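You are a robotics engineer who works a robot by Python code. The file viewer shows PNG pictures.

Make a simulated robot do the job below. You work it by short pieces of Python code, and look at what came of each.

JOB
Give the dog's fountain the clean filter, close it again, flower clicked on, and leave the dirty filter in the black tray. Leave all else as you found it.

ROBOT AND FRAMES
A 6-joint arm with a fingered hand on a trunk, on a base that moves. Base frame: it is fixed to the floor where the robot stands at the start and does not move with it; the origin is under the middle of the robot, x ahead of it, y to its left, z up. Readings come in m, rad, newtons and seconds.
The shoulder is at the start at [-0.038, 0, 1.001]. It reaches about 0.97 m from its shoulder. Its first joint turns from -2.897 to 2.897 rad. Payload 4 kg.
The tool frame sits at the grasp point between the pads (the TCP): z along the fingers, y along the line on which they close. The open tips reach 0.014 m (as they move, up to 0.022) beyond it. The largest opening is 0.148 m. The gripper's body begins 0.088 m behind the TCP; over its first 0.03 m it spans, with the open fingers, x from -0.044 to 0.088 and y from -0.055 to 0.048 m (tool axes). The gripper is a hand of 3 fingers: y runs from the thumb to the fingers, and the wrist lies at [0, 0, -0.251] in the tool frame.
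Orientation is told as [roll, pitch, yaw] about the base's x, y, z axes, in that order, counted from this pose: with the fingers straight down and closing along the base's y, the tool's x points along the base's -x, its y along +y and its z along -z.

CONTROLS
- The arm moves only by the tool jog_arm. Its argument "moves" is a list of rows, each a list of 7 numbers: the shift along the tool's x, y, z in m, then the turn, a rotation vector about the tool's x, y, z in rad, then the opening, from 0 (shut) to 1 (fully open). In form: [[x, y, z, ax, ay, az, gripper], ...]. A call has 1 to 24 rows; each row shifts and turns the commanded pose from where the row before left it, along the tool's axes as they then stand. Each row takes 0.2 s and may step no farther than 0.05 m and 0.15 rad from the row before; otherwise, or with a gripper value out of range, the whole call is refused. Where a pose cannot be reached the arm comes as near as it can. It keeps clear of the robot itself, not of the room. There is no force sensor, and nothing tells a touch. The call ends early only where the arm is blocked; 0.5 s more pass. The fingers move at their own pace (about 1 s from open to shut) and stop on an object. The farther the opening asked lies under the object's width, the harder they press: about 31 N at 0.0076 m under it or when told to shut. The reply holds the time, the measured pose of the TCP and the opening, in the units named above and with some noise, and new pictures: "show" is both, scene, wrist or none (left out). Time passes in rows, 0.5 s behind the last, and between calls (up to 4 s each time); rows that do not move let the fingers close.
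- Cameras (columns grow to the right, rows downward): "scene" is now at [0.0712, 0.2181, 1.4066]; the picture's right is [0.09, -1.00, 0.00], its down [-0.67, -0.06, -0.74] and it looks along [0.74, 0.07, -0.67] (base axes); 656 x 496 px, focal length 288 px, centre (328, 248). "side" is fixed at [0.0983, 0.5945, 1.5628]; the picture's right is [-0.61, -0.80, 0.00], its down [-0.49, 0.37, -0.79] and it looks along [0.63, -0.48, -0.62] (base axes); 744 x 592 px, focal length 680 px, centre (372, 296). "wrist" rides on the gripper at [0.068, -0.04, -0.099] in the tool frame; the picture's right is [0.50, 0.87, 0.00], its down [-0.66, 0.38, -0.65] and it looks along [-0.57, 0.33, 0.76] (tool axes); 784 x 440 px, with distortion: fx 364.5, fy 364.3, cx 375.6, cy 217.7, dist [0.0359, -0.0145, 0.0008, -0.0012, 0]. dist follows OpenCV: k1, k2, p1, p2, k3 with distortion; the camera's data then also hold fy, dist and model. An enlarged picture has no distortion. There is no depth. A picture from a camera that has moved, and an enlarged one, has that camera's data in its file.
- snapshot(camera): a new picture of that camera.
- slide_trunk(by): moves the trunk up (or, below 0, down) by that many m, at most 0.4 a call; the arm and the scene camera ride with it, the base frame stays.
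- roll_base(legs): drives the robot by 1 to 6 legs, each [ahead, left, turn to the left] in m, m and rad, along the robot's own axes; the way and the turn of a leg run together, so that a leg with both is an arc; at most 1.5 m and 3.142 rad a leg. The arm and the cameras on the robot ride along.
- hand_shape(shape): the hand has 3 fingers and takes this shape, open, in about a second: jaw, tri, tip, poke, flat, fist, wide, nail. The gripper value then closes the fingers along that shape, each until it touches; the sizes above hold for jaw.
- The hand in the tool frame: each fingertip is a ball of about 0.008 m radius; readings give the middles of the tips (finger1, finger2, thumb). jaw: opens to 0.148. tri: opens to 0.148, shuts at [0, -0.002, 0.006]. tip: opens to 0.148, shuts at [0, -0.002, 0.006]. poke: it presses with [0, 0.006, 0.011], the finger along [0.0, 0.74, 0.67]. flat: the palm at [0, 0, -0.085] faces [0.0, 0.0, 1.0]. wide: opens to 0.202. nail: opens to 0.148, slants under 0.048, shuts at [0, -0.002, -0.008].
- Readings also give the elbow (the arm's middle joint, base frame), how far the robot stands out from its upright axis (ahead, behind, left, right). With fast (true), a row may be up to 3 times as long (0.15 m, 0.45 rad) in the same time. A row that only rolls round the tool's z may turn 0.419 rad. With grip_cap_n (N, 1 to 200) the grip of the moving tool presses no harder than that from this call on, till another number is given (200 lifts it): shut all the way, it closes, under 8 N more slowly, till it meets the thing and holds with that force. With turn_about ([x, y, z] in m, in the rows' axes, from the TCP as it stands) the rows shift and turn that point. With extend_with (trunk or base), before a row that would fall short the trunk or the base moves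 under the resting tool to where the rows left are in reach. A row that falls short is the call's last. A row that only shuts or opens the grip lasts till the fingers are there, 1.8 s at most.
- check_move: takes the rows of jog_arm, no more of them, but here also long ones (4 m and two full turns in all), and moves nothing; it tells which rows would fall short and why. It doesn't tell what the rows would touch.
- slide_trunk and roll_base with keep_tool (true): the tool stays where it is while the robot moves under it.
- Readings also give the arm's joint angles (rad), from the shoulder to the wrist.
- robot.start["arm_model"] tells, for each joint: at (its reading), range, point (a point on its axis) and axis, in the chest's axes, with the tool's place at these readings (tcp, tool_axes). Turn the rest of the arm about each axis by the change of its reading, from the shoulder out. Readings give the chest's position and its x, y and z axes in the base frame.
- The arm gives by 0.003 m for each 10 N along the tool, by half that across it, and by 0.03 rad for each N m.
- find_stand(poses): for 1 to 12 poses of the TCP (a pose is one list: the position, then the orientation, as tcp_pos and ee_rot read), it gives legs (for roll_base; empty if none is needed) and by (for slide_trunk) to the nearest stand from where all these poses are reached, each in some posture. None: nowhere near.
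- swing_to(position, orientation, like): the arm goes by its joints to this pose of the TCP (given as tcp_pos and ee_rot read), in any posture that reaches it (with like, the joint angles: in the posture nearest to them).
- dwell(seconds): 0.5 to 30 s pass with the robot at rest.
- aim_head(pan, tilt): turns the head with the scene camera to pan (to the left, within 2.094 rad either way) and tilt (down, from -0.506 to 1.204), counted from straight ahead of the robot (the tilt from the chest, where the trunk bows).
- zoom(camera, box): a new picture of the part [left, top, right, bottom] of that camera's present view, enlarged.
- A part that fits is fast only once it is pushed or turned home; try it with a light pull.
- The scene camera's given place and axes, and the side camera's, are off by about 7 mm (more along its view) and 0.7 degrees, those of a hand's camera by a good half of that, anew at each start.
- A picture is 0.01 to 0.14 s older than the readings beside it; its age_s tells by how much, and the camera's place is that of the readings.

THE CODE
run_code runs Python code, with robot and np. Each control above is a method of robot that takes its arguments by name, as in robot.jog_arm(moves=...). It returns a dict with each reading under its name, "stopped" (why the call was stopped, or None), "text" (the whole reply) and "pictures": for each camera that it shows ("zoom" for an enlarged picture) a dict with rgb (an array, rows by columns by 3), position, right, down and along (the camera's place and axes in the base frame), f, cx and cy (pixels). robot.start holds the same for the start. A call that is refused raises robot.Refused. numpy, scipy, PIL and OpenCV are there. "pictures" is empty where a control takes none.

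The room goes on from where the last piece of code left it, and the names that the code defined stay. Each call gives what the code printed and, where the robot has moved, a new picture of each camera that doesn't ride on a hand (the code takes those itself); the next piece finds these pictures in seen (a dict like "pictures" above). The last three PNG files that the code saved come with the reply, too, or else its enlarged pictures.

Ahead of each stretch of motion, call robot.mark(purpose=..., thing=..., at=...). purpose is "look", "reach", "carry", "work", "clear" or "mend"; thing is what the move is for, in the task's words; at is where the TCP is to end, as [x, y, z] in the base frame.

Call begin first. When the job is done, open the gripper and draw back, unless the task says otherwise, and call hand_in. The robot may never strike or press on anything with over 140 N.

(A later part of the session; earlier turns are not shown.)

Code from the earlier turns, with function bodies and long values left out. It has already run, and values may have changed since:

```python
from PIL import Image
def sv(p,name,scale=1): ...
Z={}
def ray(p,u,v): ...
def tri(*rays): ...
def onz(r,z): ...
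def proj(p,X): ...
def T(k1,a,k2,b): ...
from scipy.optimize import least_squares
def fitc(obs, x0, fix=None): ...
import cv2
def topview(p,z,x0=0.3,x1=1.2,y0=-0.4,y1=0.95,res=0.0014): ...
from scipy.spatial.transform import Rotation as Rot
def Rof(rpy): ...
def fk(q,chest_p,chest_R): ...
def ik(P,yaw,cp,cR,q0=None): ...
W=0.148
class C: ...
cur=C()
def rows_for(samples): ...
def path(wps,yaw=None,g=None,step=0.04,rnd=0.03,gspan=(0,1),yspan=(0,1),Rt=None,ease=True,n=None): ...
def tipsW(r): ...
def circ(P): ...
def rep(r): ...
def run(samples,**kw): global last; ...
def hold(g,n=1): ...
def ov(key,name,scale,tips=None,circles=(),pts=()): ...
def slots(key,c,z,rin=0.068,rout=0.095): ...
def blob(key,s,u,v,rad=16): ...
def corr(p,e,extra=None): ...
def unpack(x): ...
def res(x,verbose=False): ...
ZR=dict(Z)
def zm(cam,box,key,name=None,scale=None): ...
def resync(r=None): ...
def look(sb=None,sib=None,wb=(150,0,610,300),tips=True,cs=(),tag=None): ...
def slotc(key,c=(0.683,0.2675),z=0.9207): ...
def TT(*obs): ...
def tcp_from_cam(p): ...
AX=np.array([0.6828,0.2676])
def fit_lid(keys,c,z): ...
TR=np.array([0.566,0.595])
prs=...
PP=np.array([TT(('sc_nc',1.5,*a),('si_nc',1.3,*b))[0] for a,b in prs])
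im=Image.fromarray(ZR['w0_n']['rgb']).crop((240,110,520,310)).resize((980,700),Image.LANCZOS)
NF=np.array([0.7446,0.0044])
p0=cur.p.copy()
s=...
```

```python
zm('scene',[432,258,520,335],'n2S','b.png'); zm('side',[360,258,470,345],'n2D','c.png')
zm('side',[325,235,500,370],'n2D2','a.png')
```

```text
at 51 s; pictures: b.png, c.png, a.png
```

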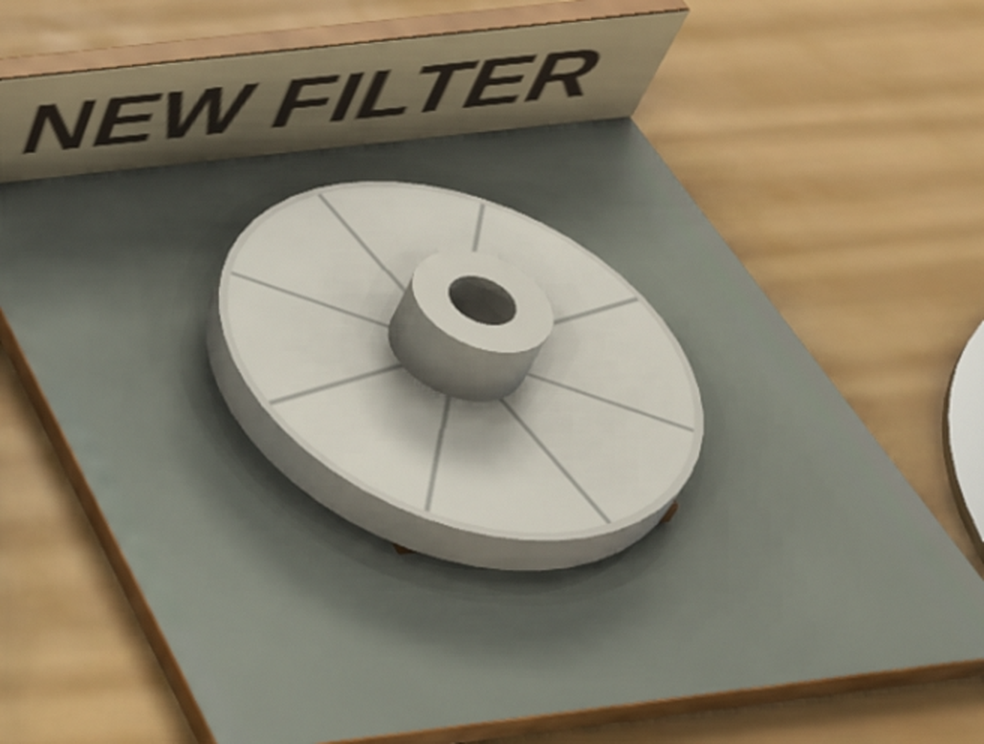

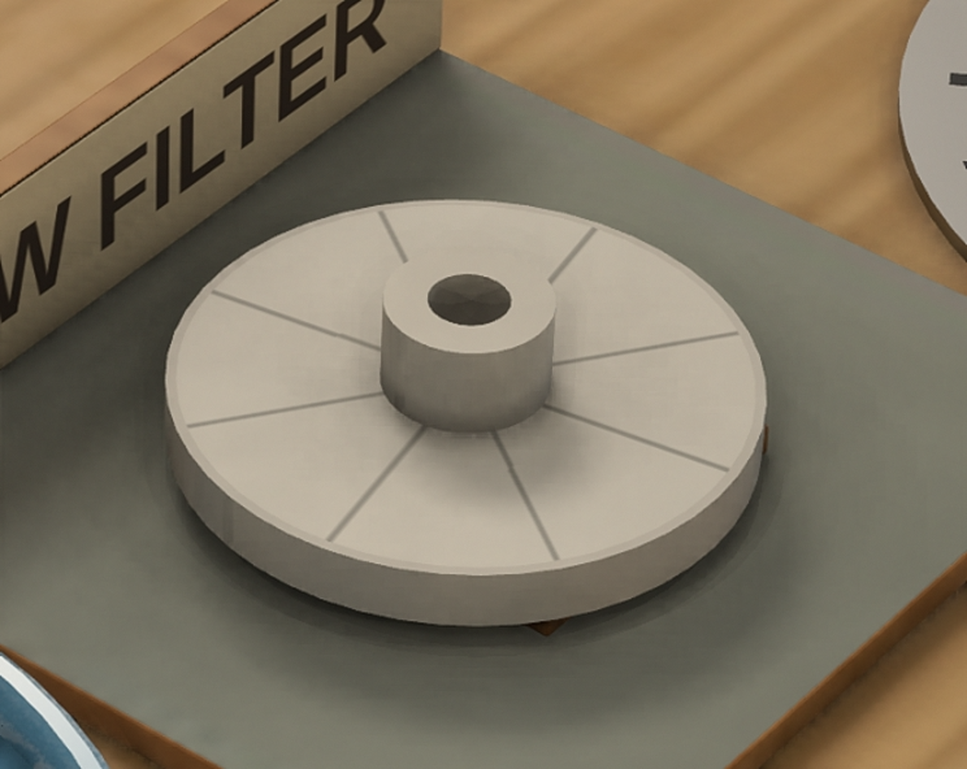

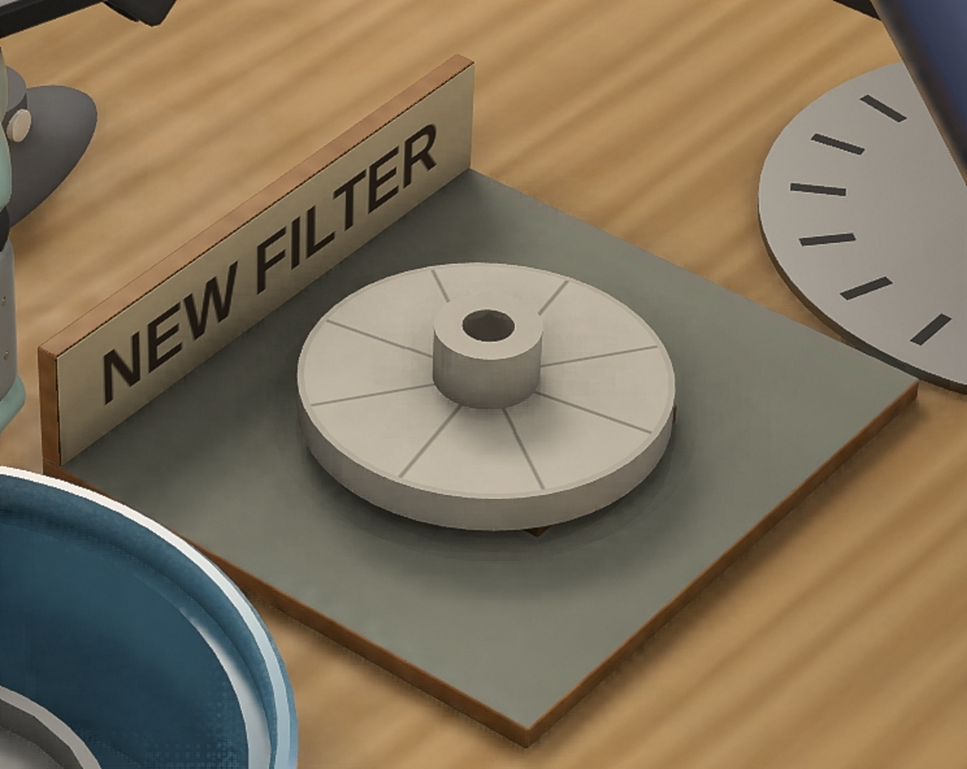

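```python
prs=[((271,402),(329,541)),((428,510),(557,559)),((609,522),(729,469)),((694,429),(738,333)),((637,298),(595,229)),((482,204),(381,212)),((319,194),(213,292)),((231,273),(188,426))]
PP=np.array([TT(('n2S',1.5,*a),('n2D',1.3,*b))[0] for a,b in prs]); print(PP,PP.mean(0))
h=TT(('n2S',1.5,482,300),('n2D',1.3,469.5,299.5)); print(h)
print('tube top',TT(('nf_h1S',1.5,451,456),('nf_h1D',1.3,474.5,397),('nf_h1W',1.25,460,213)))
print('tube top',TT(('nf_h1S',1.5,451,456),('nf_h1D',1.3,474.5,397)))
NF=h[0][:2].copy()
robot.mark(purpose='mend',thing='clean filter',at=[NF[0],NF[1],0.8865])
s=path([[0.705,0.17,0.998],[NF[0],NF[1],0.965],[NF[0],NF[1],0.899]],yaw=0.9,g=0.05/W,step=0.04,rnd=[0.06,0.035],yspan=(0.05,0.8),gspan=(0,0.5))
s+=[(np.array([NF[0],NF[1],z]),s[-1][1],s[-1][2]) for z in (0.890,0.8865)]
print(len(s)); r=run(s)
look([430,256,520,328],[360,248,470,338],tag='nf_pre2',cs=[(NF[0],NF[1],0.8877,0.016)])
print(tcp_from_cam(ZR['nf_pre2W']))
```

```text
[[ 0.7319  0.0587  0.8682]
 [ 0.7029  0.0294  0.8684]
 [ 0.7019 -0.0109  0.87  ]
 [ 0.7333 -0.0415  0.8674]
 [ 0.7735 -0.0407  0.8681]
 [ 0.8009 -0.0098  0.8698]
 [ 0.8009  0.0314  0.8696]
 [ 0.7712  0.0603  0.8702]] [0.7521 0.0096 0.869 ]
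(array([0.7517, 0.01  , 0.8882]), [np.float64(9.666644018829151e-05), np.float64(9.666644018833603e-05)])
tube top (array([0.6833, 0.2676, 0.9563]), [np.float64(0.00011738736486223724), np.float64(0.00026807807897593993), np.float64(0.00022390029180560943)])
tube top (array([0.6825, 0.2678, 0.9571]), [np.float64(6.815189945467649e-05), np.float64(6.815189945471812e-05)])
12
t 54.0 stopped None | cmd [0.7517 0.01   0.8865] tcp [0.75, 0.0101, 0.8859] rot [0.0, 0.002, 0.897] w 0.0495
  tips [[0.0279, 0.0165, 0.0058], [-0.0282, 0.0159, 0.0057], [-0.0003, -0.0331, 0.0058]] circle tool (array([ 0.    , -0.0005,  0.0058]), np.float64(0.03263153492388672)) world [0.7503 0.0098 0.8801] chest [0.1529, 0.0966, 1.0073]
(array([0.7497, 0.0093, 0.8859]), array([-0.0025,  0.0019,  0.9015]))
at 54 s; pictures: scene, side, a.png, b.png, c.png
```

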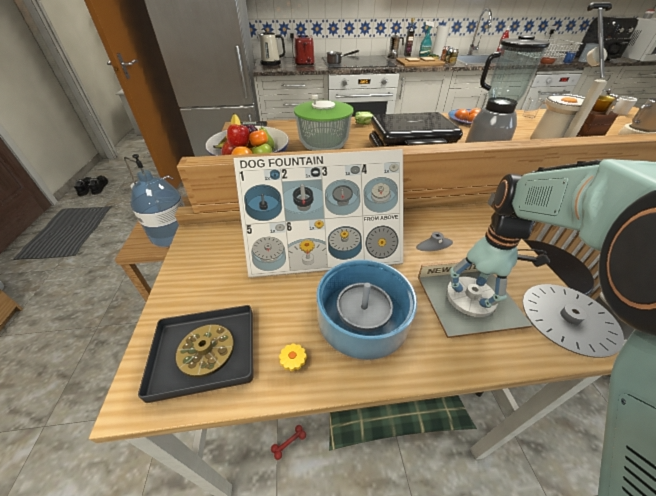

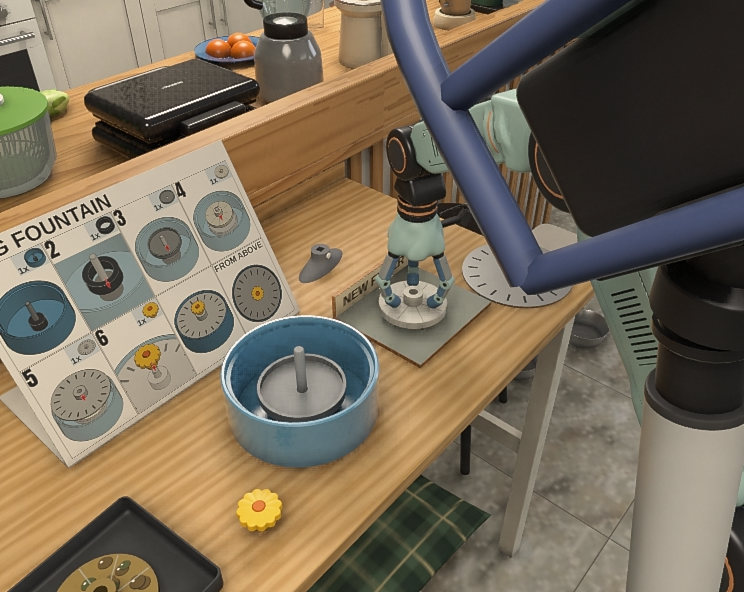

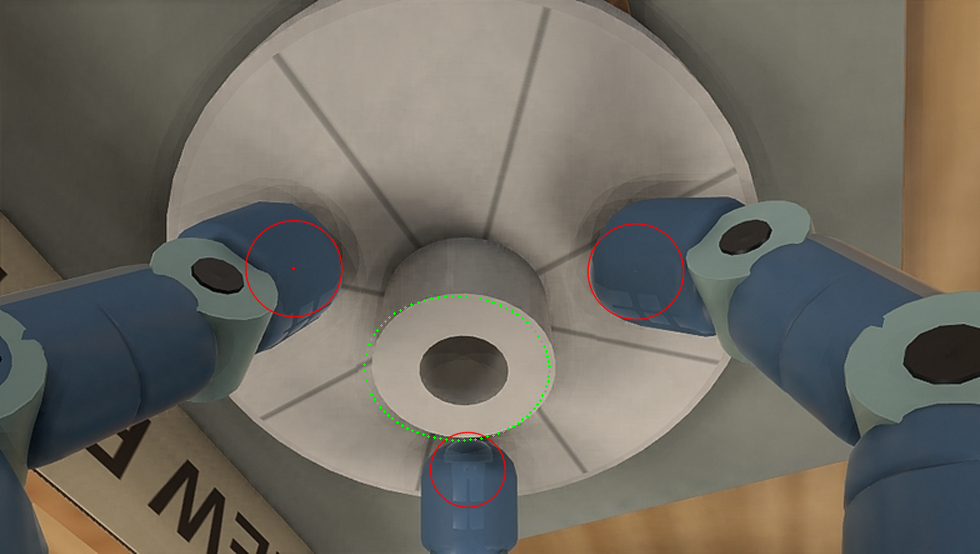

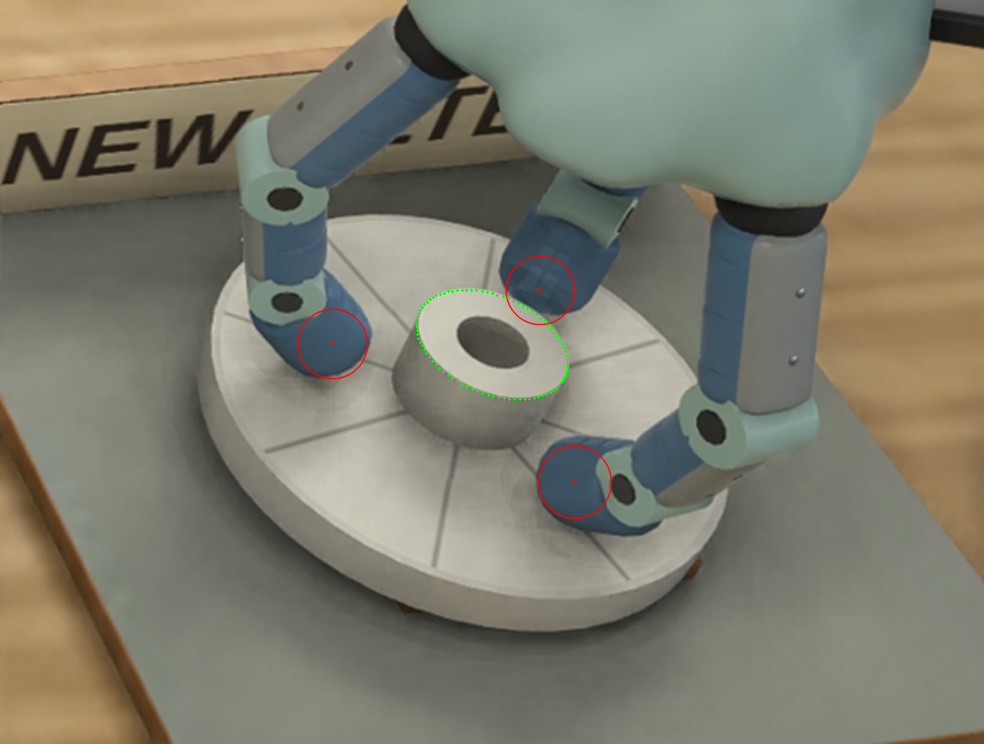

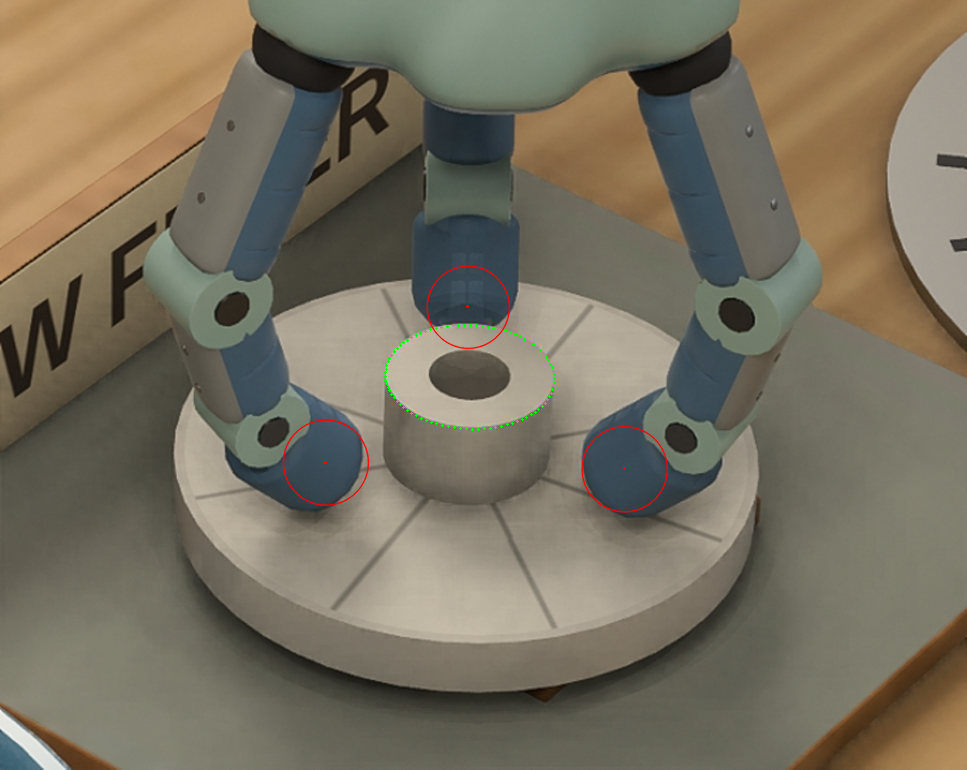

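```python
p1=cur.p+np.array([0.001,0.0002,0])
r=run([(p1,cur.R.copy(),0.038/W),(p1,cur.R.copy(),0.025/W)],grip_cap_n=200)
look([430,256,520,328],[360,248,470,338],tag='nf_g2',cs=[(NF[0],NF[1],0.8877,0.016)])
```

```text
t 55.3 stopped None | cmd [0.7527 0.0102 0.8865] tcp [0.7522, 0.0107, 0.886] rot [-0.002, 0.002, 0.897] w 0.029
  tips [[0.0177, 0.0102, 0.0053], [-0.0186, 0.0099, 0.0046], [-0.0001, -0.019, 0.0051]] circle tool (array([-0.0004,  0.0012,  0.005 ]), np.float64(0.020195980279887733)) world [0.7515 0.0117 0.881 ] chest [0.1529, 0.0967, 1.0073]
at 55 s; pictures: scene, side, a.png, b.png, c.png
```

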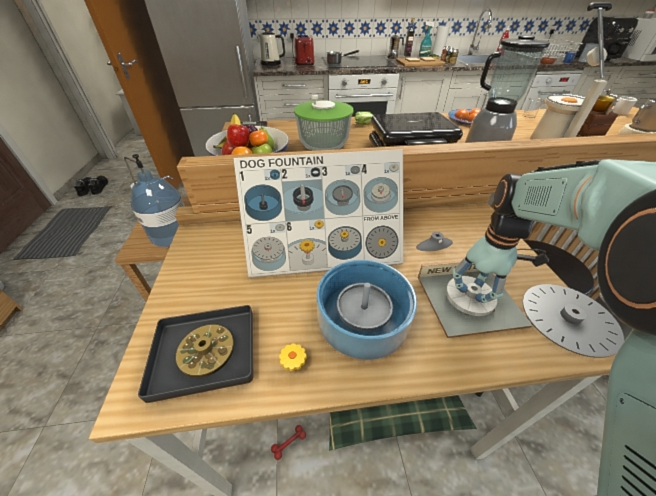

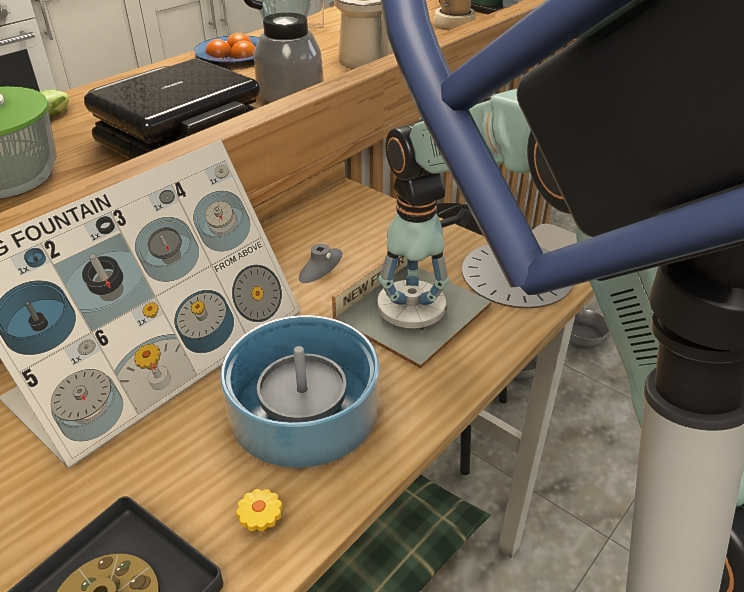

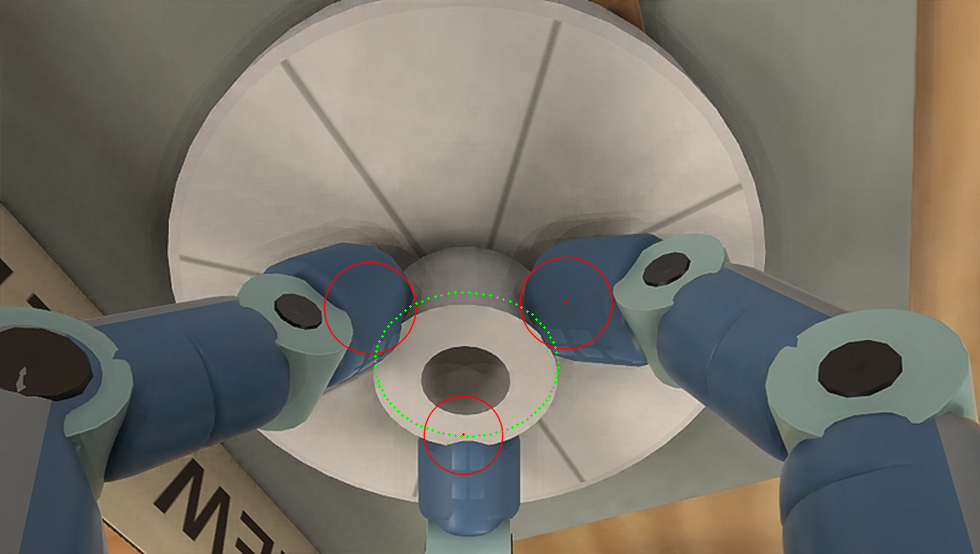

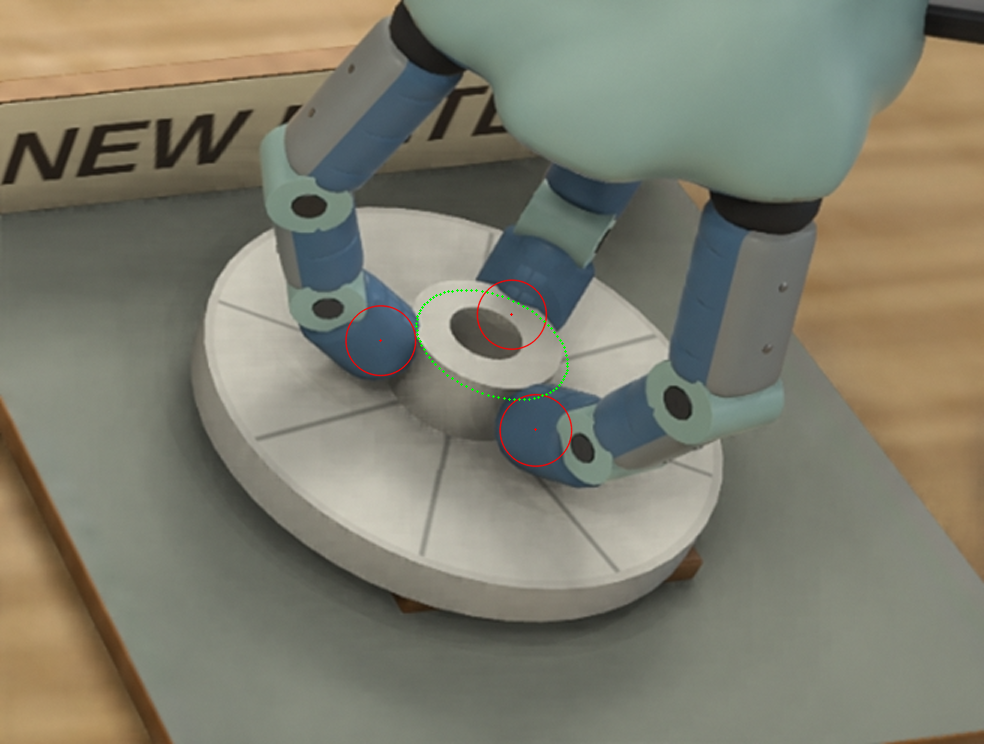

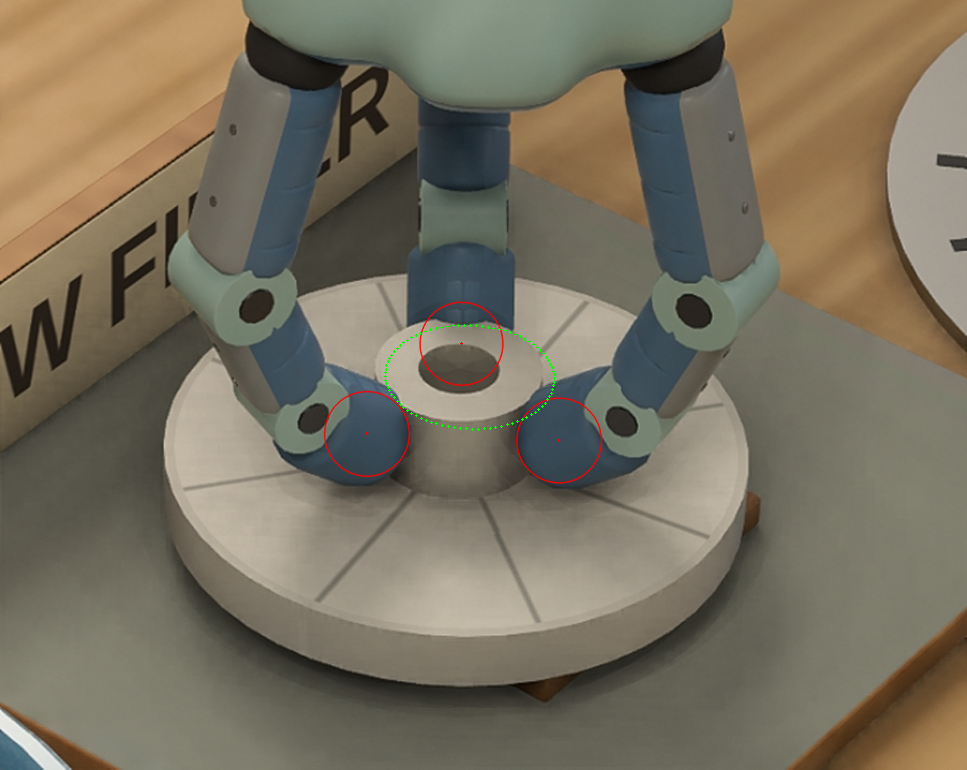

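```python
G=0.025/W
robot.mark(purpose='carry',thing='clean filter',at=[AX[0],AX[1],0.912])
s=[(cur.p+np.array([0,0,dz]),cur.R.copy(),G) for dz in (0.003,0.010,0.022)]
r=run(s)
c,rad=circ(r['fingertips'])
if r['gripper_width']>0.027 and np.hypot(c[0],c[1])<0.003:
    s=path([[NF[0],NF[1],1.003],[AX[0]+0.002,AX[1]-0.01,1.003],[AX[0],AX[1],0.995]],yaw=1.0,step=0.03,rnd=[0.06,0.008],yspan=(0.3,0.8))
    print(len(s)); r=run(s)
    look([330,245,412,312],[240,295,360,400],wb=(100,0,680,340),tag='nf_h2',tips=False)
else:
    look([430,246,520,328],[360,238,470,338],tag='nf_g3')
```

```text
t 56.4 stopped None | cmd [0.7527 0.0102 0.9085] tcp [0.752, 0.0101, 0.9079] rot [-0.002, 0.002, 0.897] w 0.0281
  tips [[0.0178, 0.0098, 0.0055], [-0.0186, 0.0099, 0.0046], [-0.0002, -0.02, 0.0055]] circle tool (array([-0.0004,  0.0005,  0.0052]), np.float64(0.020473852719211677)) world [0.7519 0.0107 0.9027] chest [0.1529, 0.0966, 1.0073]
13
t 59.5 stopped None | cmd [0.6828 0.2676 0.995 ] tcp [0.6834, 0.2679, 0.9952] rot [-0.003, -0.002, 0.994] w 0.028
  tips [[0.0178, 0.0098, 0.0055], [-0.0182, 0.011, 0.0049], [-0.0002, -0.02, 0.0055]] circle tool (array([-0.0005,  0.0005,  0.0053]), np.float64(0.020537501194536248)) world [0.6833 0.2686 0.9899] chest [0.1528, 0.0966, 1.0073]
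at 59 s; pictures: scene, side, a.png, b.png, c.png
```

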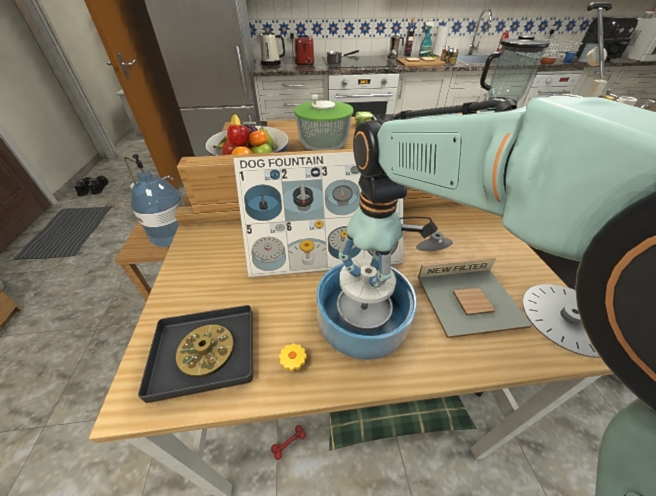

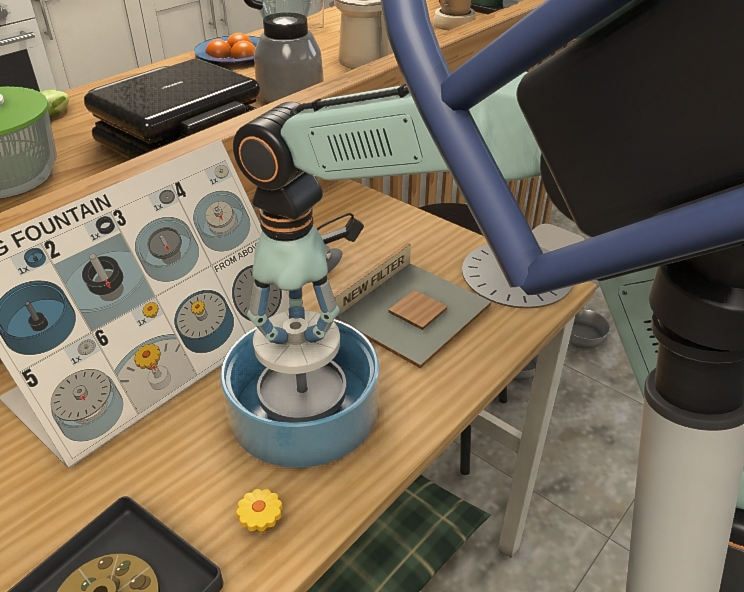

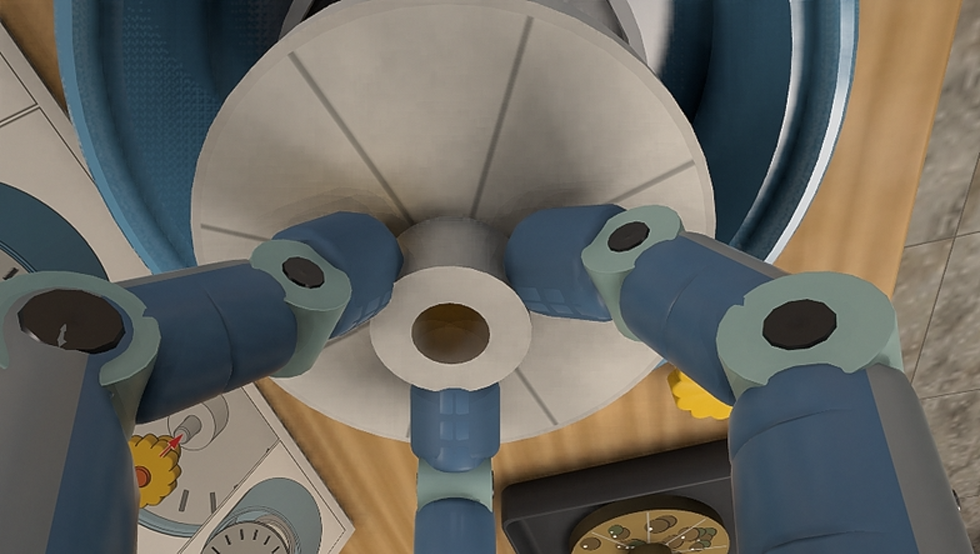

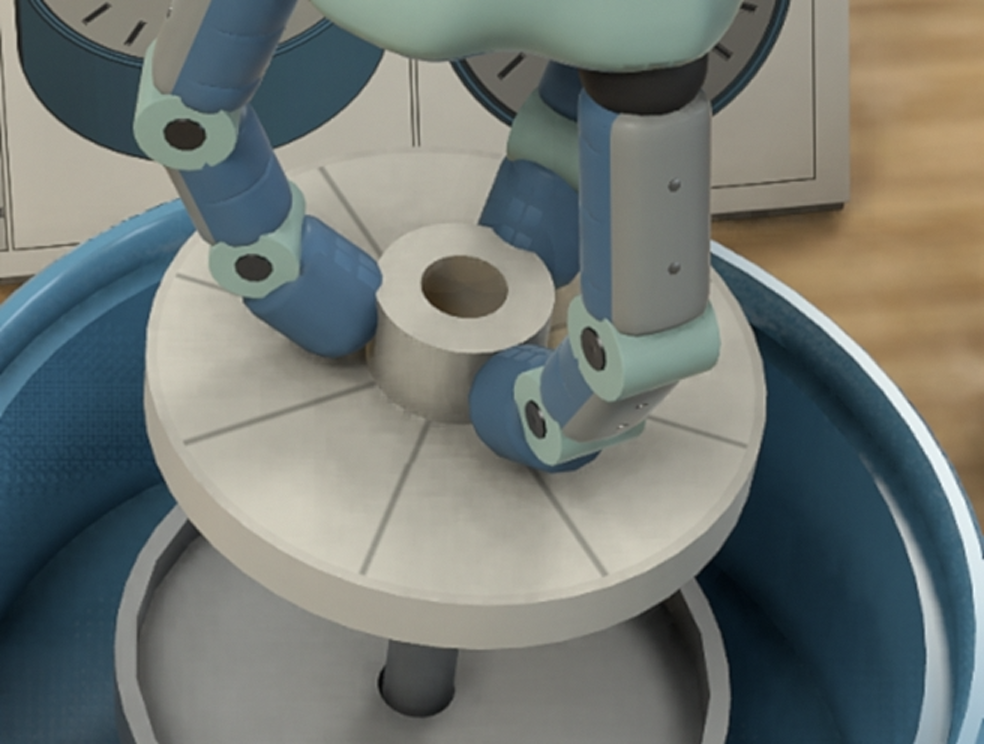

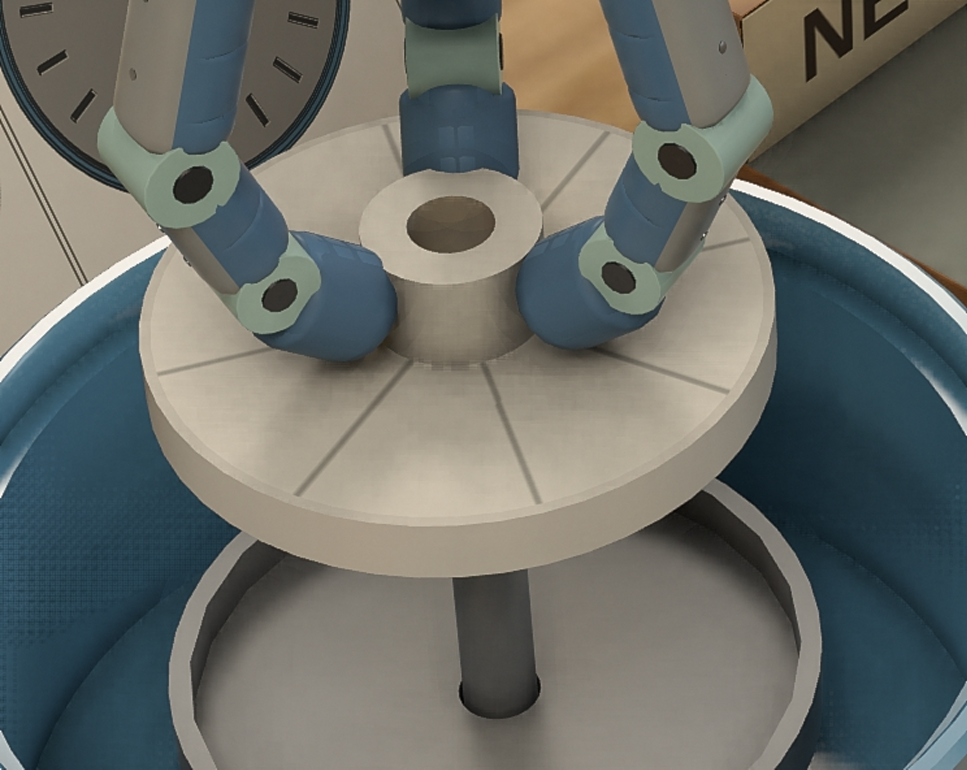

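```python
def fit_filter(spk,holes,x0):
    # spk: (key,scale,u,v); index by nearest angle
    ang=[]
    for k,s,u,v in spk:
        P=onz(ray(Z[k],u/s,v/s),x0[2]); ang.append(np.arctan2(P[1]-x0[1],P[0]-x0[0]))
    ang=np.array(ang); ph=np.angle(np.mean(np.exp(8j*ang)))/8; idx=np.round((ang-ph)/(np.pi/4))
    def f(x):
        Rm=Rot.from_rotvec([x[3],x[4],0]).as_matrix(); out=[]
        for (k,s,u,v),i in zip(spk,idx):
            a=i*np.pi/4+x[5]; out+=list((proj(Z[k],x[:3]+Rm@np.array([x[6]*np.cos(a),x[6]*np.sin(a),0]))-np.array([u,v])/s)/1.5)
        for k,s,u,v in holes: out+=list(proj(Z[k],x[:3]+Rm@np.array([0,0,x[7]]))-np.array([u,v])/s)
        return np.array(out)
    so=least_squares(f,[*x0,0,0,ph,0.054,0.018],x_scale=0.001); x=so.x; Rm=Rot.from_rotvec([x[3],x[4],0]).as_matrix()
    print('pose',x,'rms',np.sqrt(np.mean(so.fun**2)),'\n bore bottom',x[:3]+Rm@[0,0,-0.012],'bore top',x[:3]+Rm@[0,0,x[7]]); return x
S_,D_,W_='nf_h2S','nf_h2D','nf_h2W'
spk=[(S_,1.5,*p) for p in [(184,442),(363,573),(607,575),(747,445),(321,167),(176,275)]]+[(D_,1.3,*p) for p in [(296,495),(539,503),(728,392),(749,240),(609,132),(385,124),(158,374)]]
x=fit_filter(spk,[(S_,1.5,464.5,287),(D_,1.3,451,224)],[0.683,0.268,0.98])
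x2=fit_filter(spk+[(W_,1.25,*p) for p in [(291,52),(531,16),(694,162),(556,424),(201,226)]],[(S_,1.5,464.5,287),(D_,1.3,451,224),(W_,1.25,451,333)],[0.683,0.268,0.98])
print(tcp_from_cam(ZR[W_]))
```

```text
pose [ 0.6824  0.2693  0.98    0.006   0.0132 -0.3074  0.0538  0.0186] rms 0.5262185220555509 
 bore bottom [0.6823 0.2694 0.968 ] bore top [0.6827 0.2692 0.9986]
pose [ 0.6836  0.2688  0.9787  0.007   0.0119 -0.3077  0.0538  0.0185] rms 0.9203163567499679 
 bore bottom [0.6834 0.2689 0.9667] bore top [0.6838 0.2687 0.9972]
(array([0.6829, 0.2671, 0.9944]), array([-0.0056, -0.0001,  0.9953]))
at 59 s; pictures: none, as the robot has not moved
```

```python
R1=Rot.from_rotvec([-0.005,-0.010,0]).as_matrix()@cur.R
p1=cur.p+np.array([0.0002,-0.0014,-0.008])
r=run([(cur.p+(p1-cur.p)*np.array([1,1,0.6]),R1,G),(p1,R1,G)])
look([330,245,412,312],[240,295,360,400],wb=(100,0,680,340),tag='nf_h3',tips=False)
def track(k0,k1,s,pts,half=22,search=45):
    a=cv2.cvtColor(ZR[k0]['rgb'],cv2.COLOR_RGB2GRAY).astype(np.float32); b=cv2.cvtColor(ZR[k1]['rgb'],cv2.COLOR_RGB2GRAY).astype(np.float32); out=[]
    for u,v in pts:
        u0,v0=int(round(u/s)),int(round(v/s)); T_=a[v0-half:v0+half+1,u0-half:u0+half+1]
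        y0,x0=max(v0-half-search,0),max(u0-half-search,0)
        m=cv2.matchTemplate(b[y0:v0+half+search+1,x0:u0+half+search+1],T_,cv2.TM_CCOEFF_NORMED); j,i=np.unravel_index(m.argmax(),m.shape)
        dx=(m[j,i-1]-m[j,i+1])/(2*(m[j,i-1]-2*m[j,i]+m[j,i+1])); dy=(m[j-1,i]-m[j+1,i])/(2*(m[j-1,i]-2*m[j,i]+m[j+1,i]))
        out.append((u+(x0+i+dx+half-u0)*s,v+(y0+j+dy+half-v0)*s))
    return out
hs=track('nf_h2S','nf_h3S',1.5,[(464.5,287)],half=45)[0]; hd=track('nf_h2D','nf_h3D',1.3,[(451,224)],half=50)[0]
print(hs,hd,TT(('nf_h3S',1.5,*hs),('nf_h3D',1.3,*hd)))
```

```text
t 60.2 stopped None | cmd [0.683  0.2662 0.987 ] tcp [0.6822, 0.2653, 0.9877] rot [-0.011, -0.007, 1.003] w 0.028
  tips [[0.0178, 0.0098, 0.0055], [-0.0182, 0.011, 0.0049], [-0.0002, -0.02, 0.0055]] circle tool (array([-0.0005,  0.0005,  0.0053]), np.float64(0.020537501194536248)) world [0.6821 0.266  0.9824] chest [0.153, 0.0967, 1.0073]
(np.float64(472.60796308517456), np.float64(323.5368415862322)) (np.float64(464.2843089044094), np.float64(256.60349937006833)) (array([0.6823, 0.2672, 0.9901]), [np.float64(0.00014665995283185085), np.float64(0.0001466599528318523)])
at 60 s; pictures: scene, side, a.png, b.png, c.png
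```

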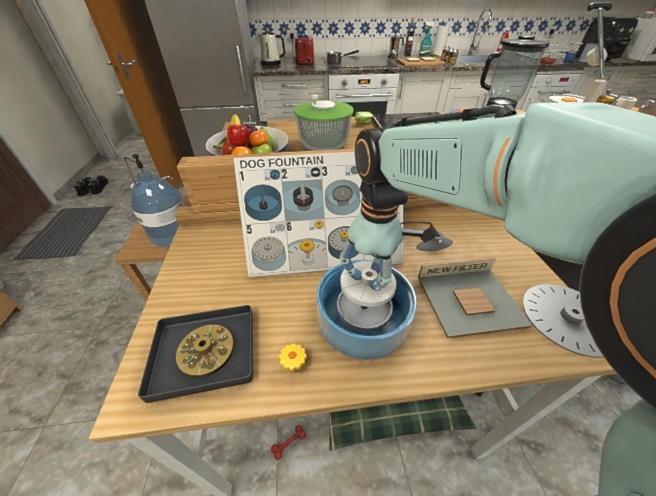

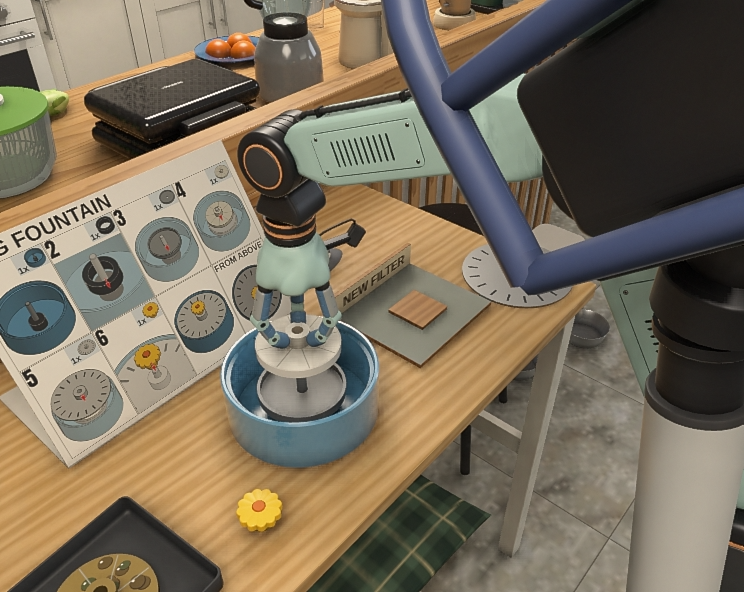

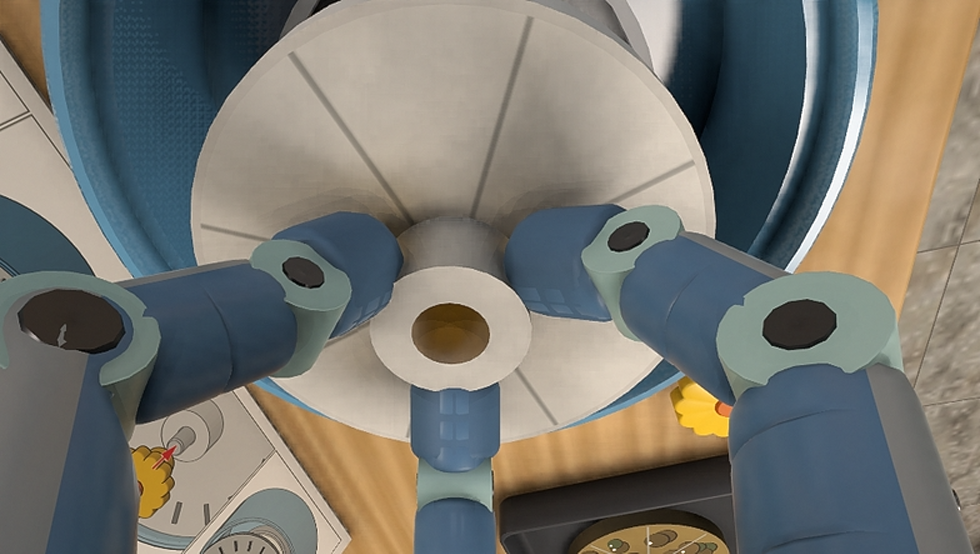

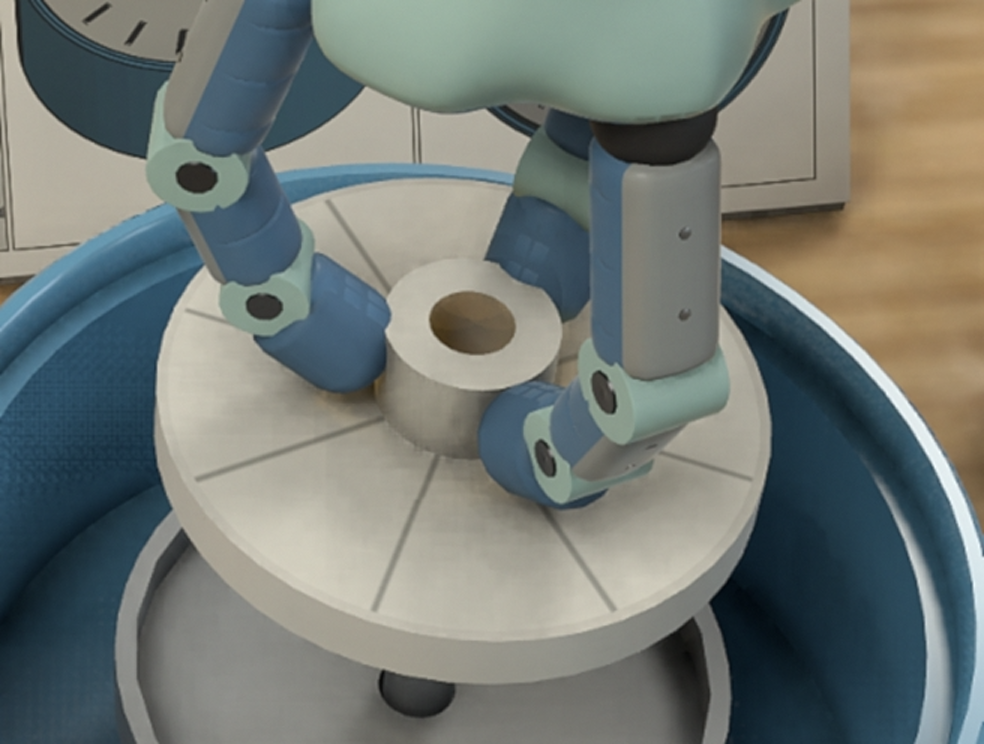

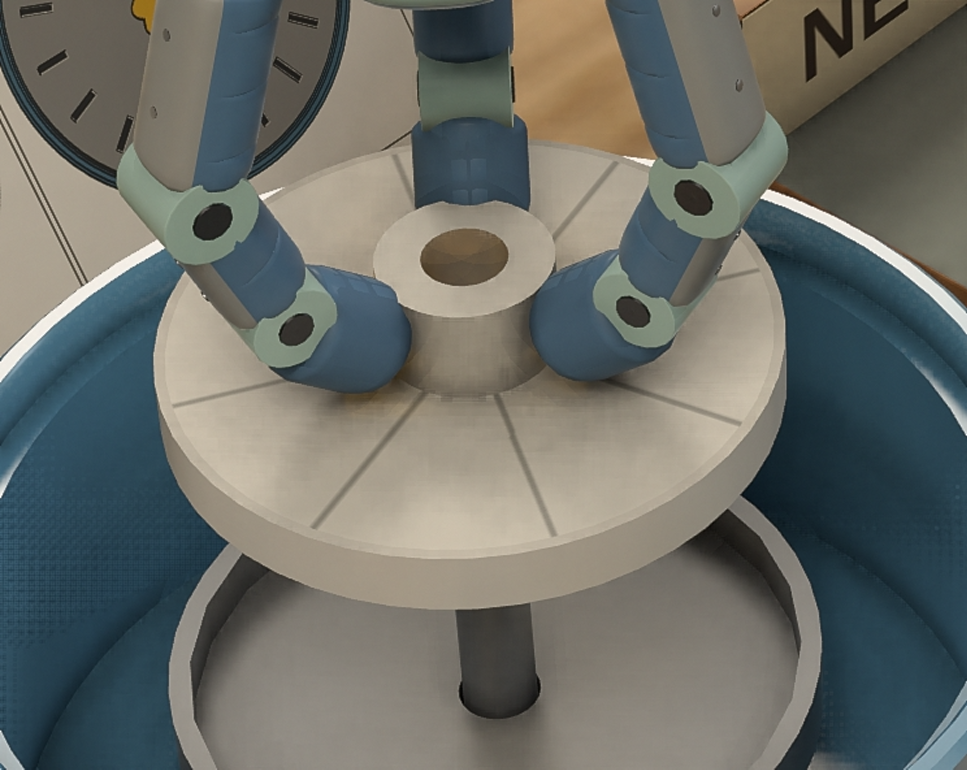

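```python
b=cur.p+np.array([0.0004,0.0005,0])
r=run([(b+np.array([0,0,-dz]),cur.R.copy(),G) for dz in (0.002,0.004,0.007,0.010)])
look([330,245,412,312],[240,295,360,400],wb=(100,0,680,340),tag='nf_h4',tips=False)
hs=track('nf_h3S','nf_h4S',1.5,[hs],half=45)[0]; hd=track('nf_h3D','nf_h4D',1.3,[hd],half=50)[0]
print(hs,hd,TT(('nf_h4S',1.5,*hs),('nf_h4D',1.3,*hd)), track('nf_h3W','nf_h4W',1.25,[(451,333)],half=45))
```

```text
t 61.5 stopped None | cmd [0.6834 0.2667 0.977 ] tcp [0.6824, 0.2671, 0.9758] rot [-0.009, -0.006, 1.005] w 0.0281
  tips [[0.0173, 0.0101, 0.0048], [-0.0185, 0.0106, 0.0042], [-0.0002, -0.02, 0.0055]] circle tool (array([-0.0007,  0.0005,  0.0048]), np.float64(0.02045723723909812)) world [0.6825 0.268  0.971 ] chest [0.1529, 0.0967, 1.0073]
(np.float64(462.04900384508073), np.float64(358.01716838078573)) (np.float64(461.41216548234223), np.float64(301.0324510864914)) (array([0.6835, 0.268 , 0.9794]), [np.float64(1.2989318377305218e-05), np.float64(1.2989318377522839e-05)]) [(np.float64(450.6083686873317), np.float64(333.30459120869637))]
at 61 s; pictures: scene, side, a.png, b.png, c.png
```

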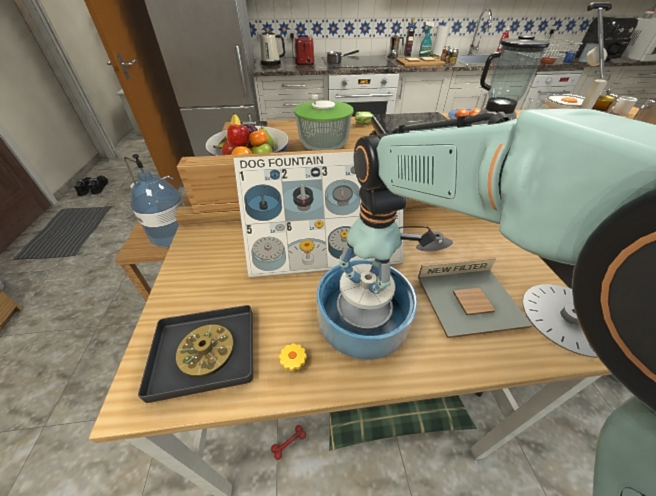

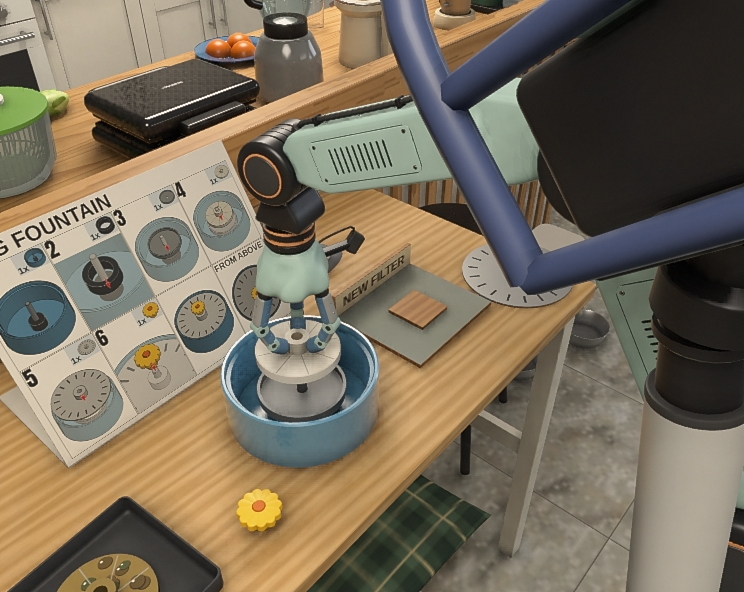

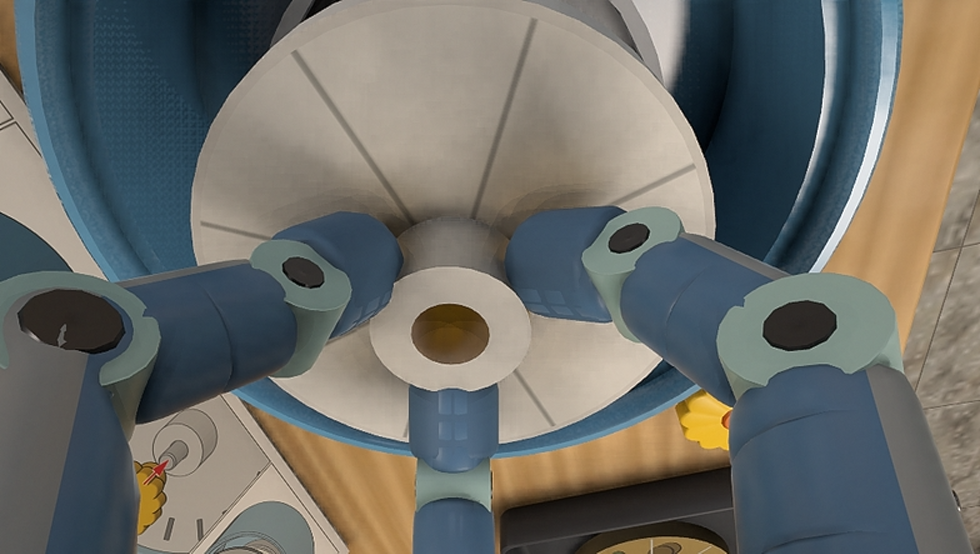

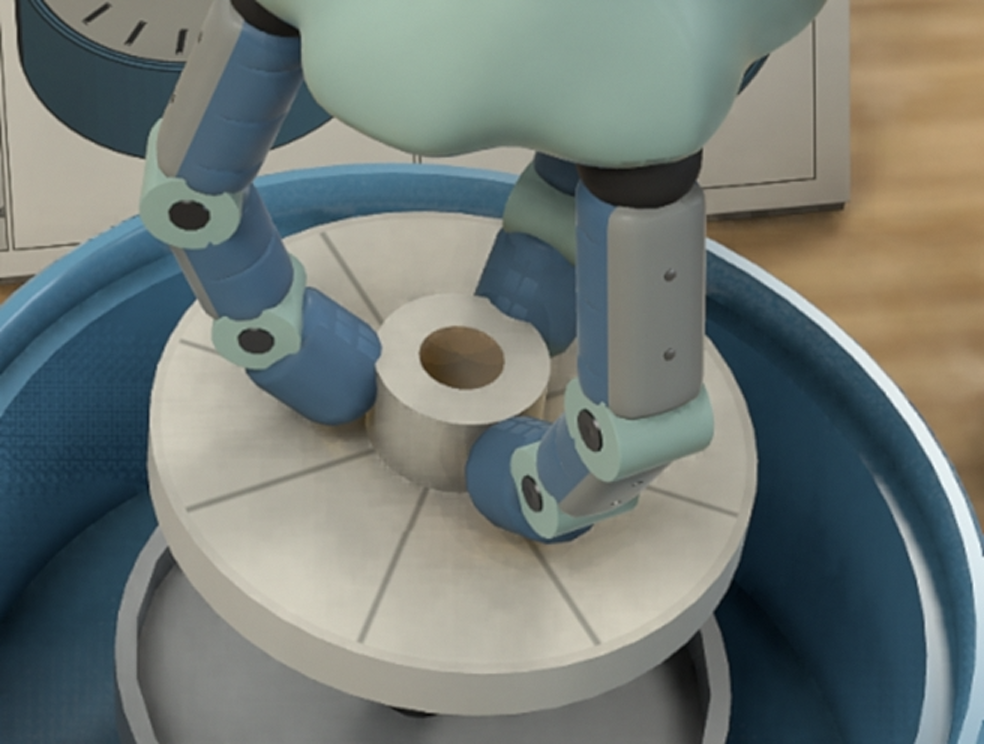

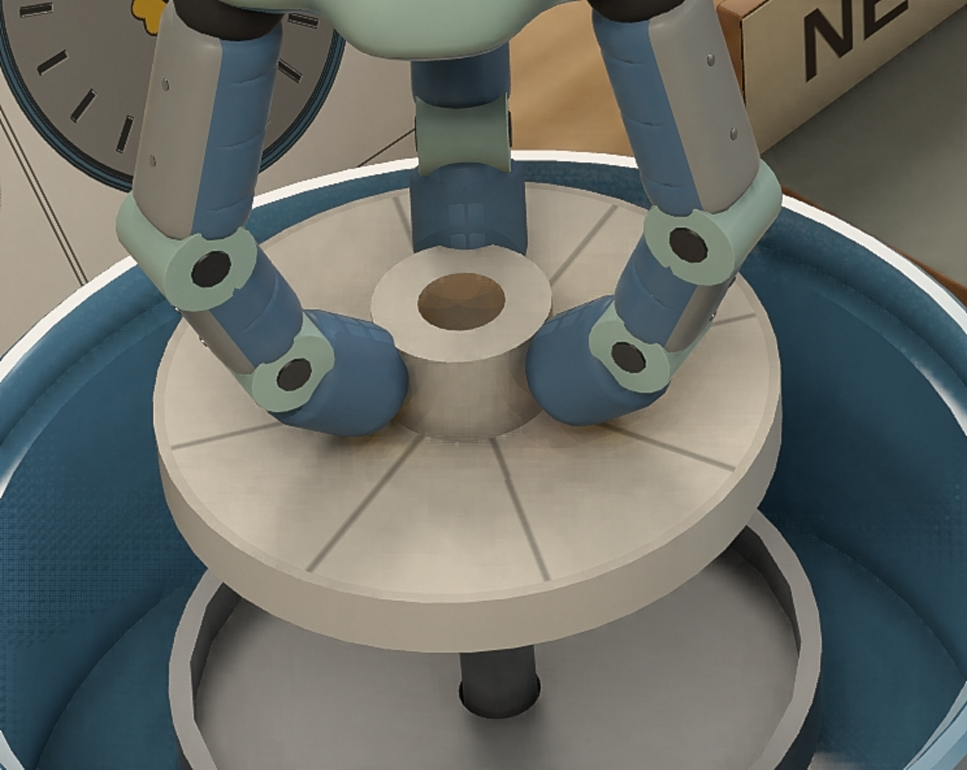

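```python
b=cur.p.copy()
r=run([(np.array([b[0],b[1],z]),cur.R.copy(),G) for z in (0.971,0.962,0.951,0.940,0.931,0.925,0.920,0.916,0.9135,0.912)])
look([330,268,405,328],[240,325,360,420],tag='nf_in',tips=False,cs=[(AX[0],AX[1],0.9145,0.016)])
```

```text
t 63.7 stopped None | cmd [0.6834 0.2667 0.912 ] tcp [0.6835, 0.2672, 0.9133] rot [-0.009, -0.006, 1.005] w 0.0281
  tips [[0.018, 0.0094, 0.0049], [-0.0181, 0.0105, 0.0051], [-0.0002, -0.02, 0.0055]] circle tool (array([-0.0003,  0.0004,  0.0052]), np.float64(0.020420718152752263)) world [0.6834 0.2677 0.9081] chest [0.1526, 0.0966, 1.0073]
at 64 s; pictures: scene, side, a.png, b.png, c.png
```

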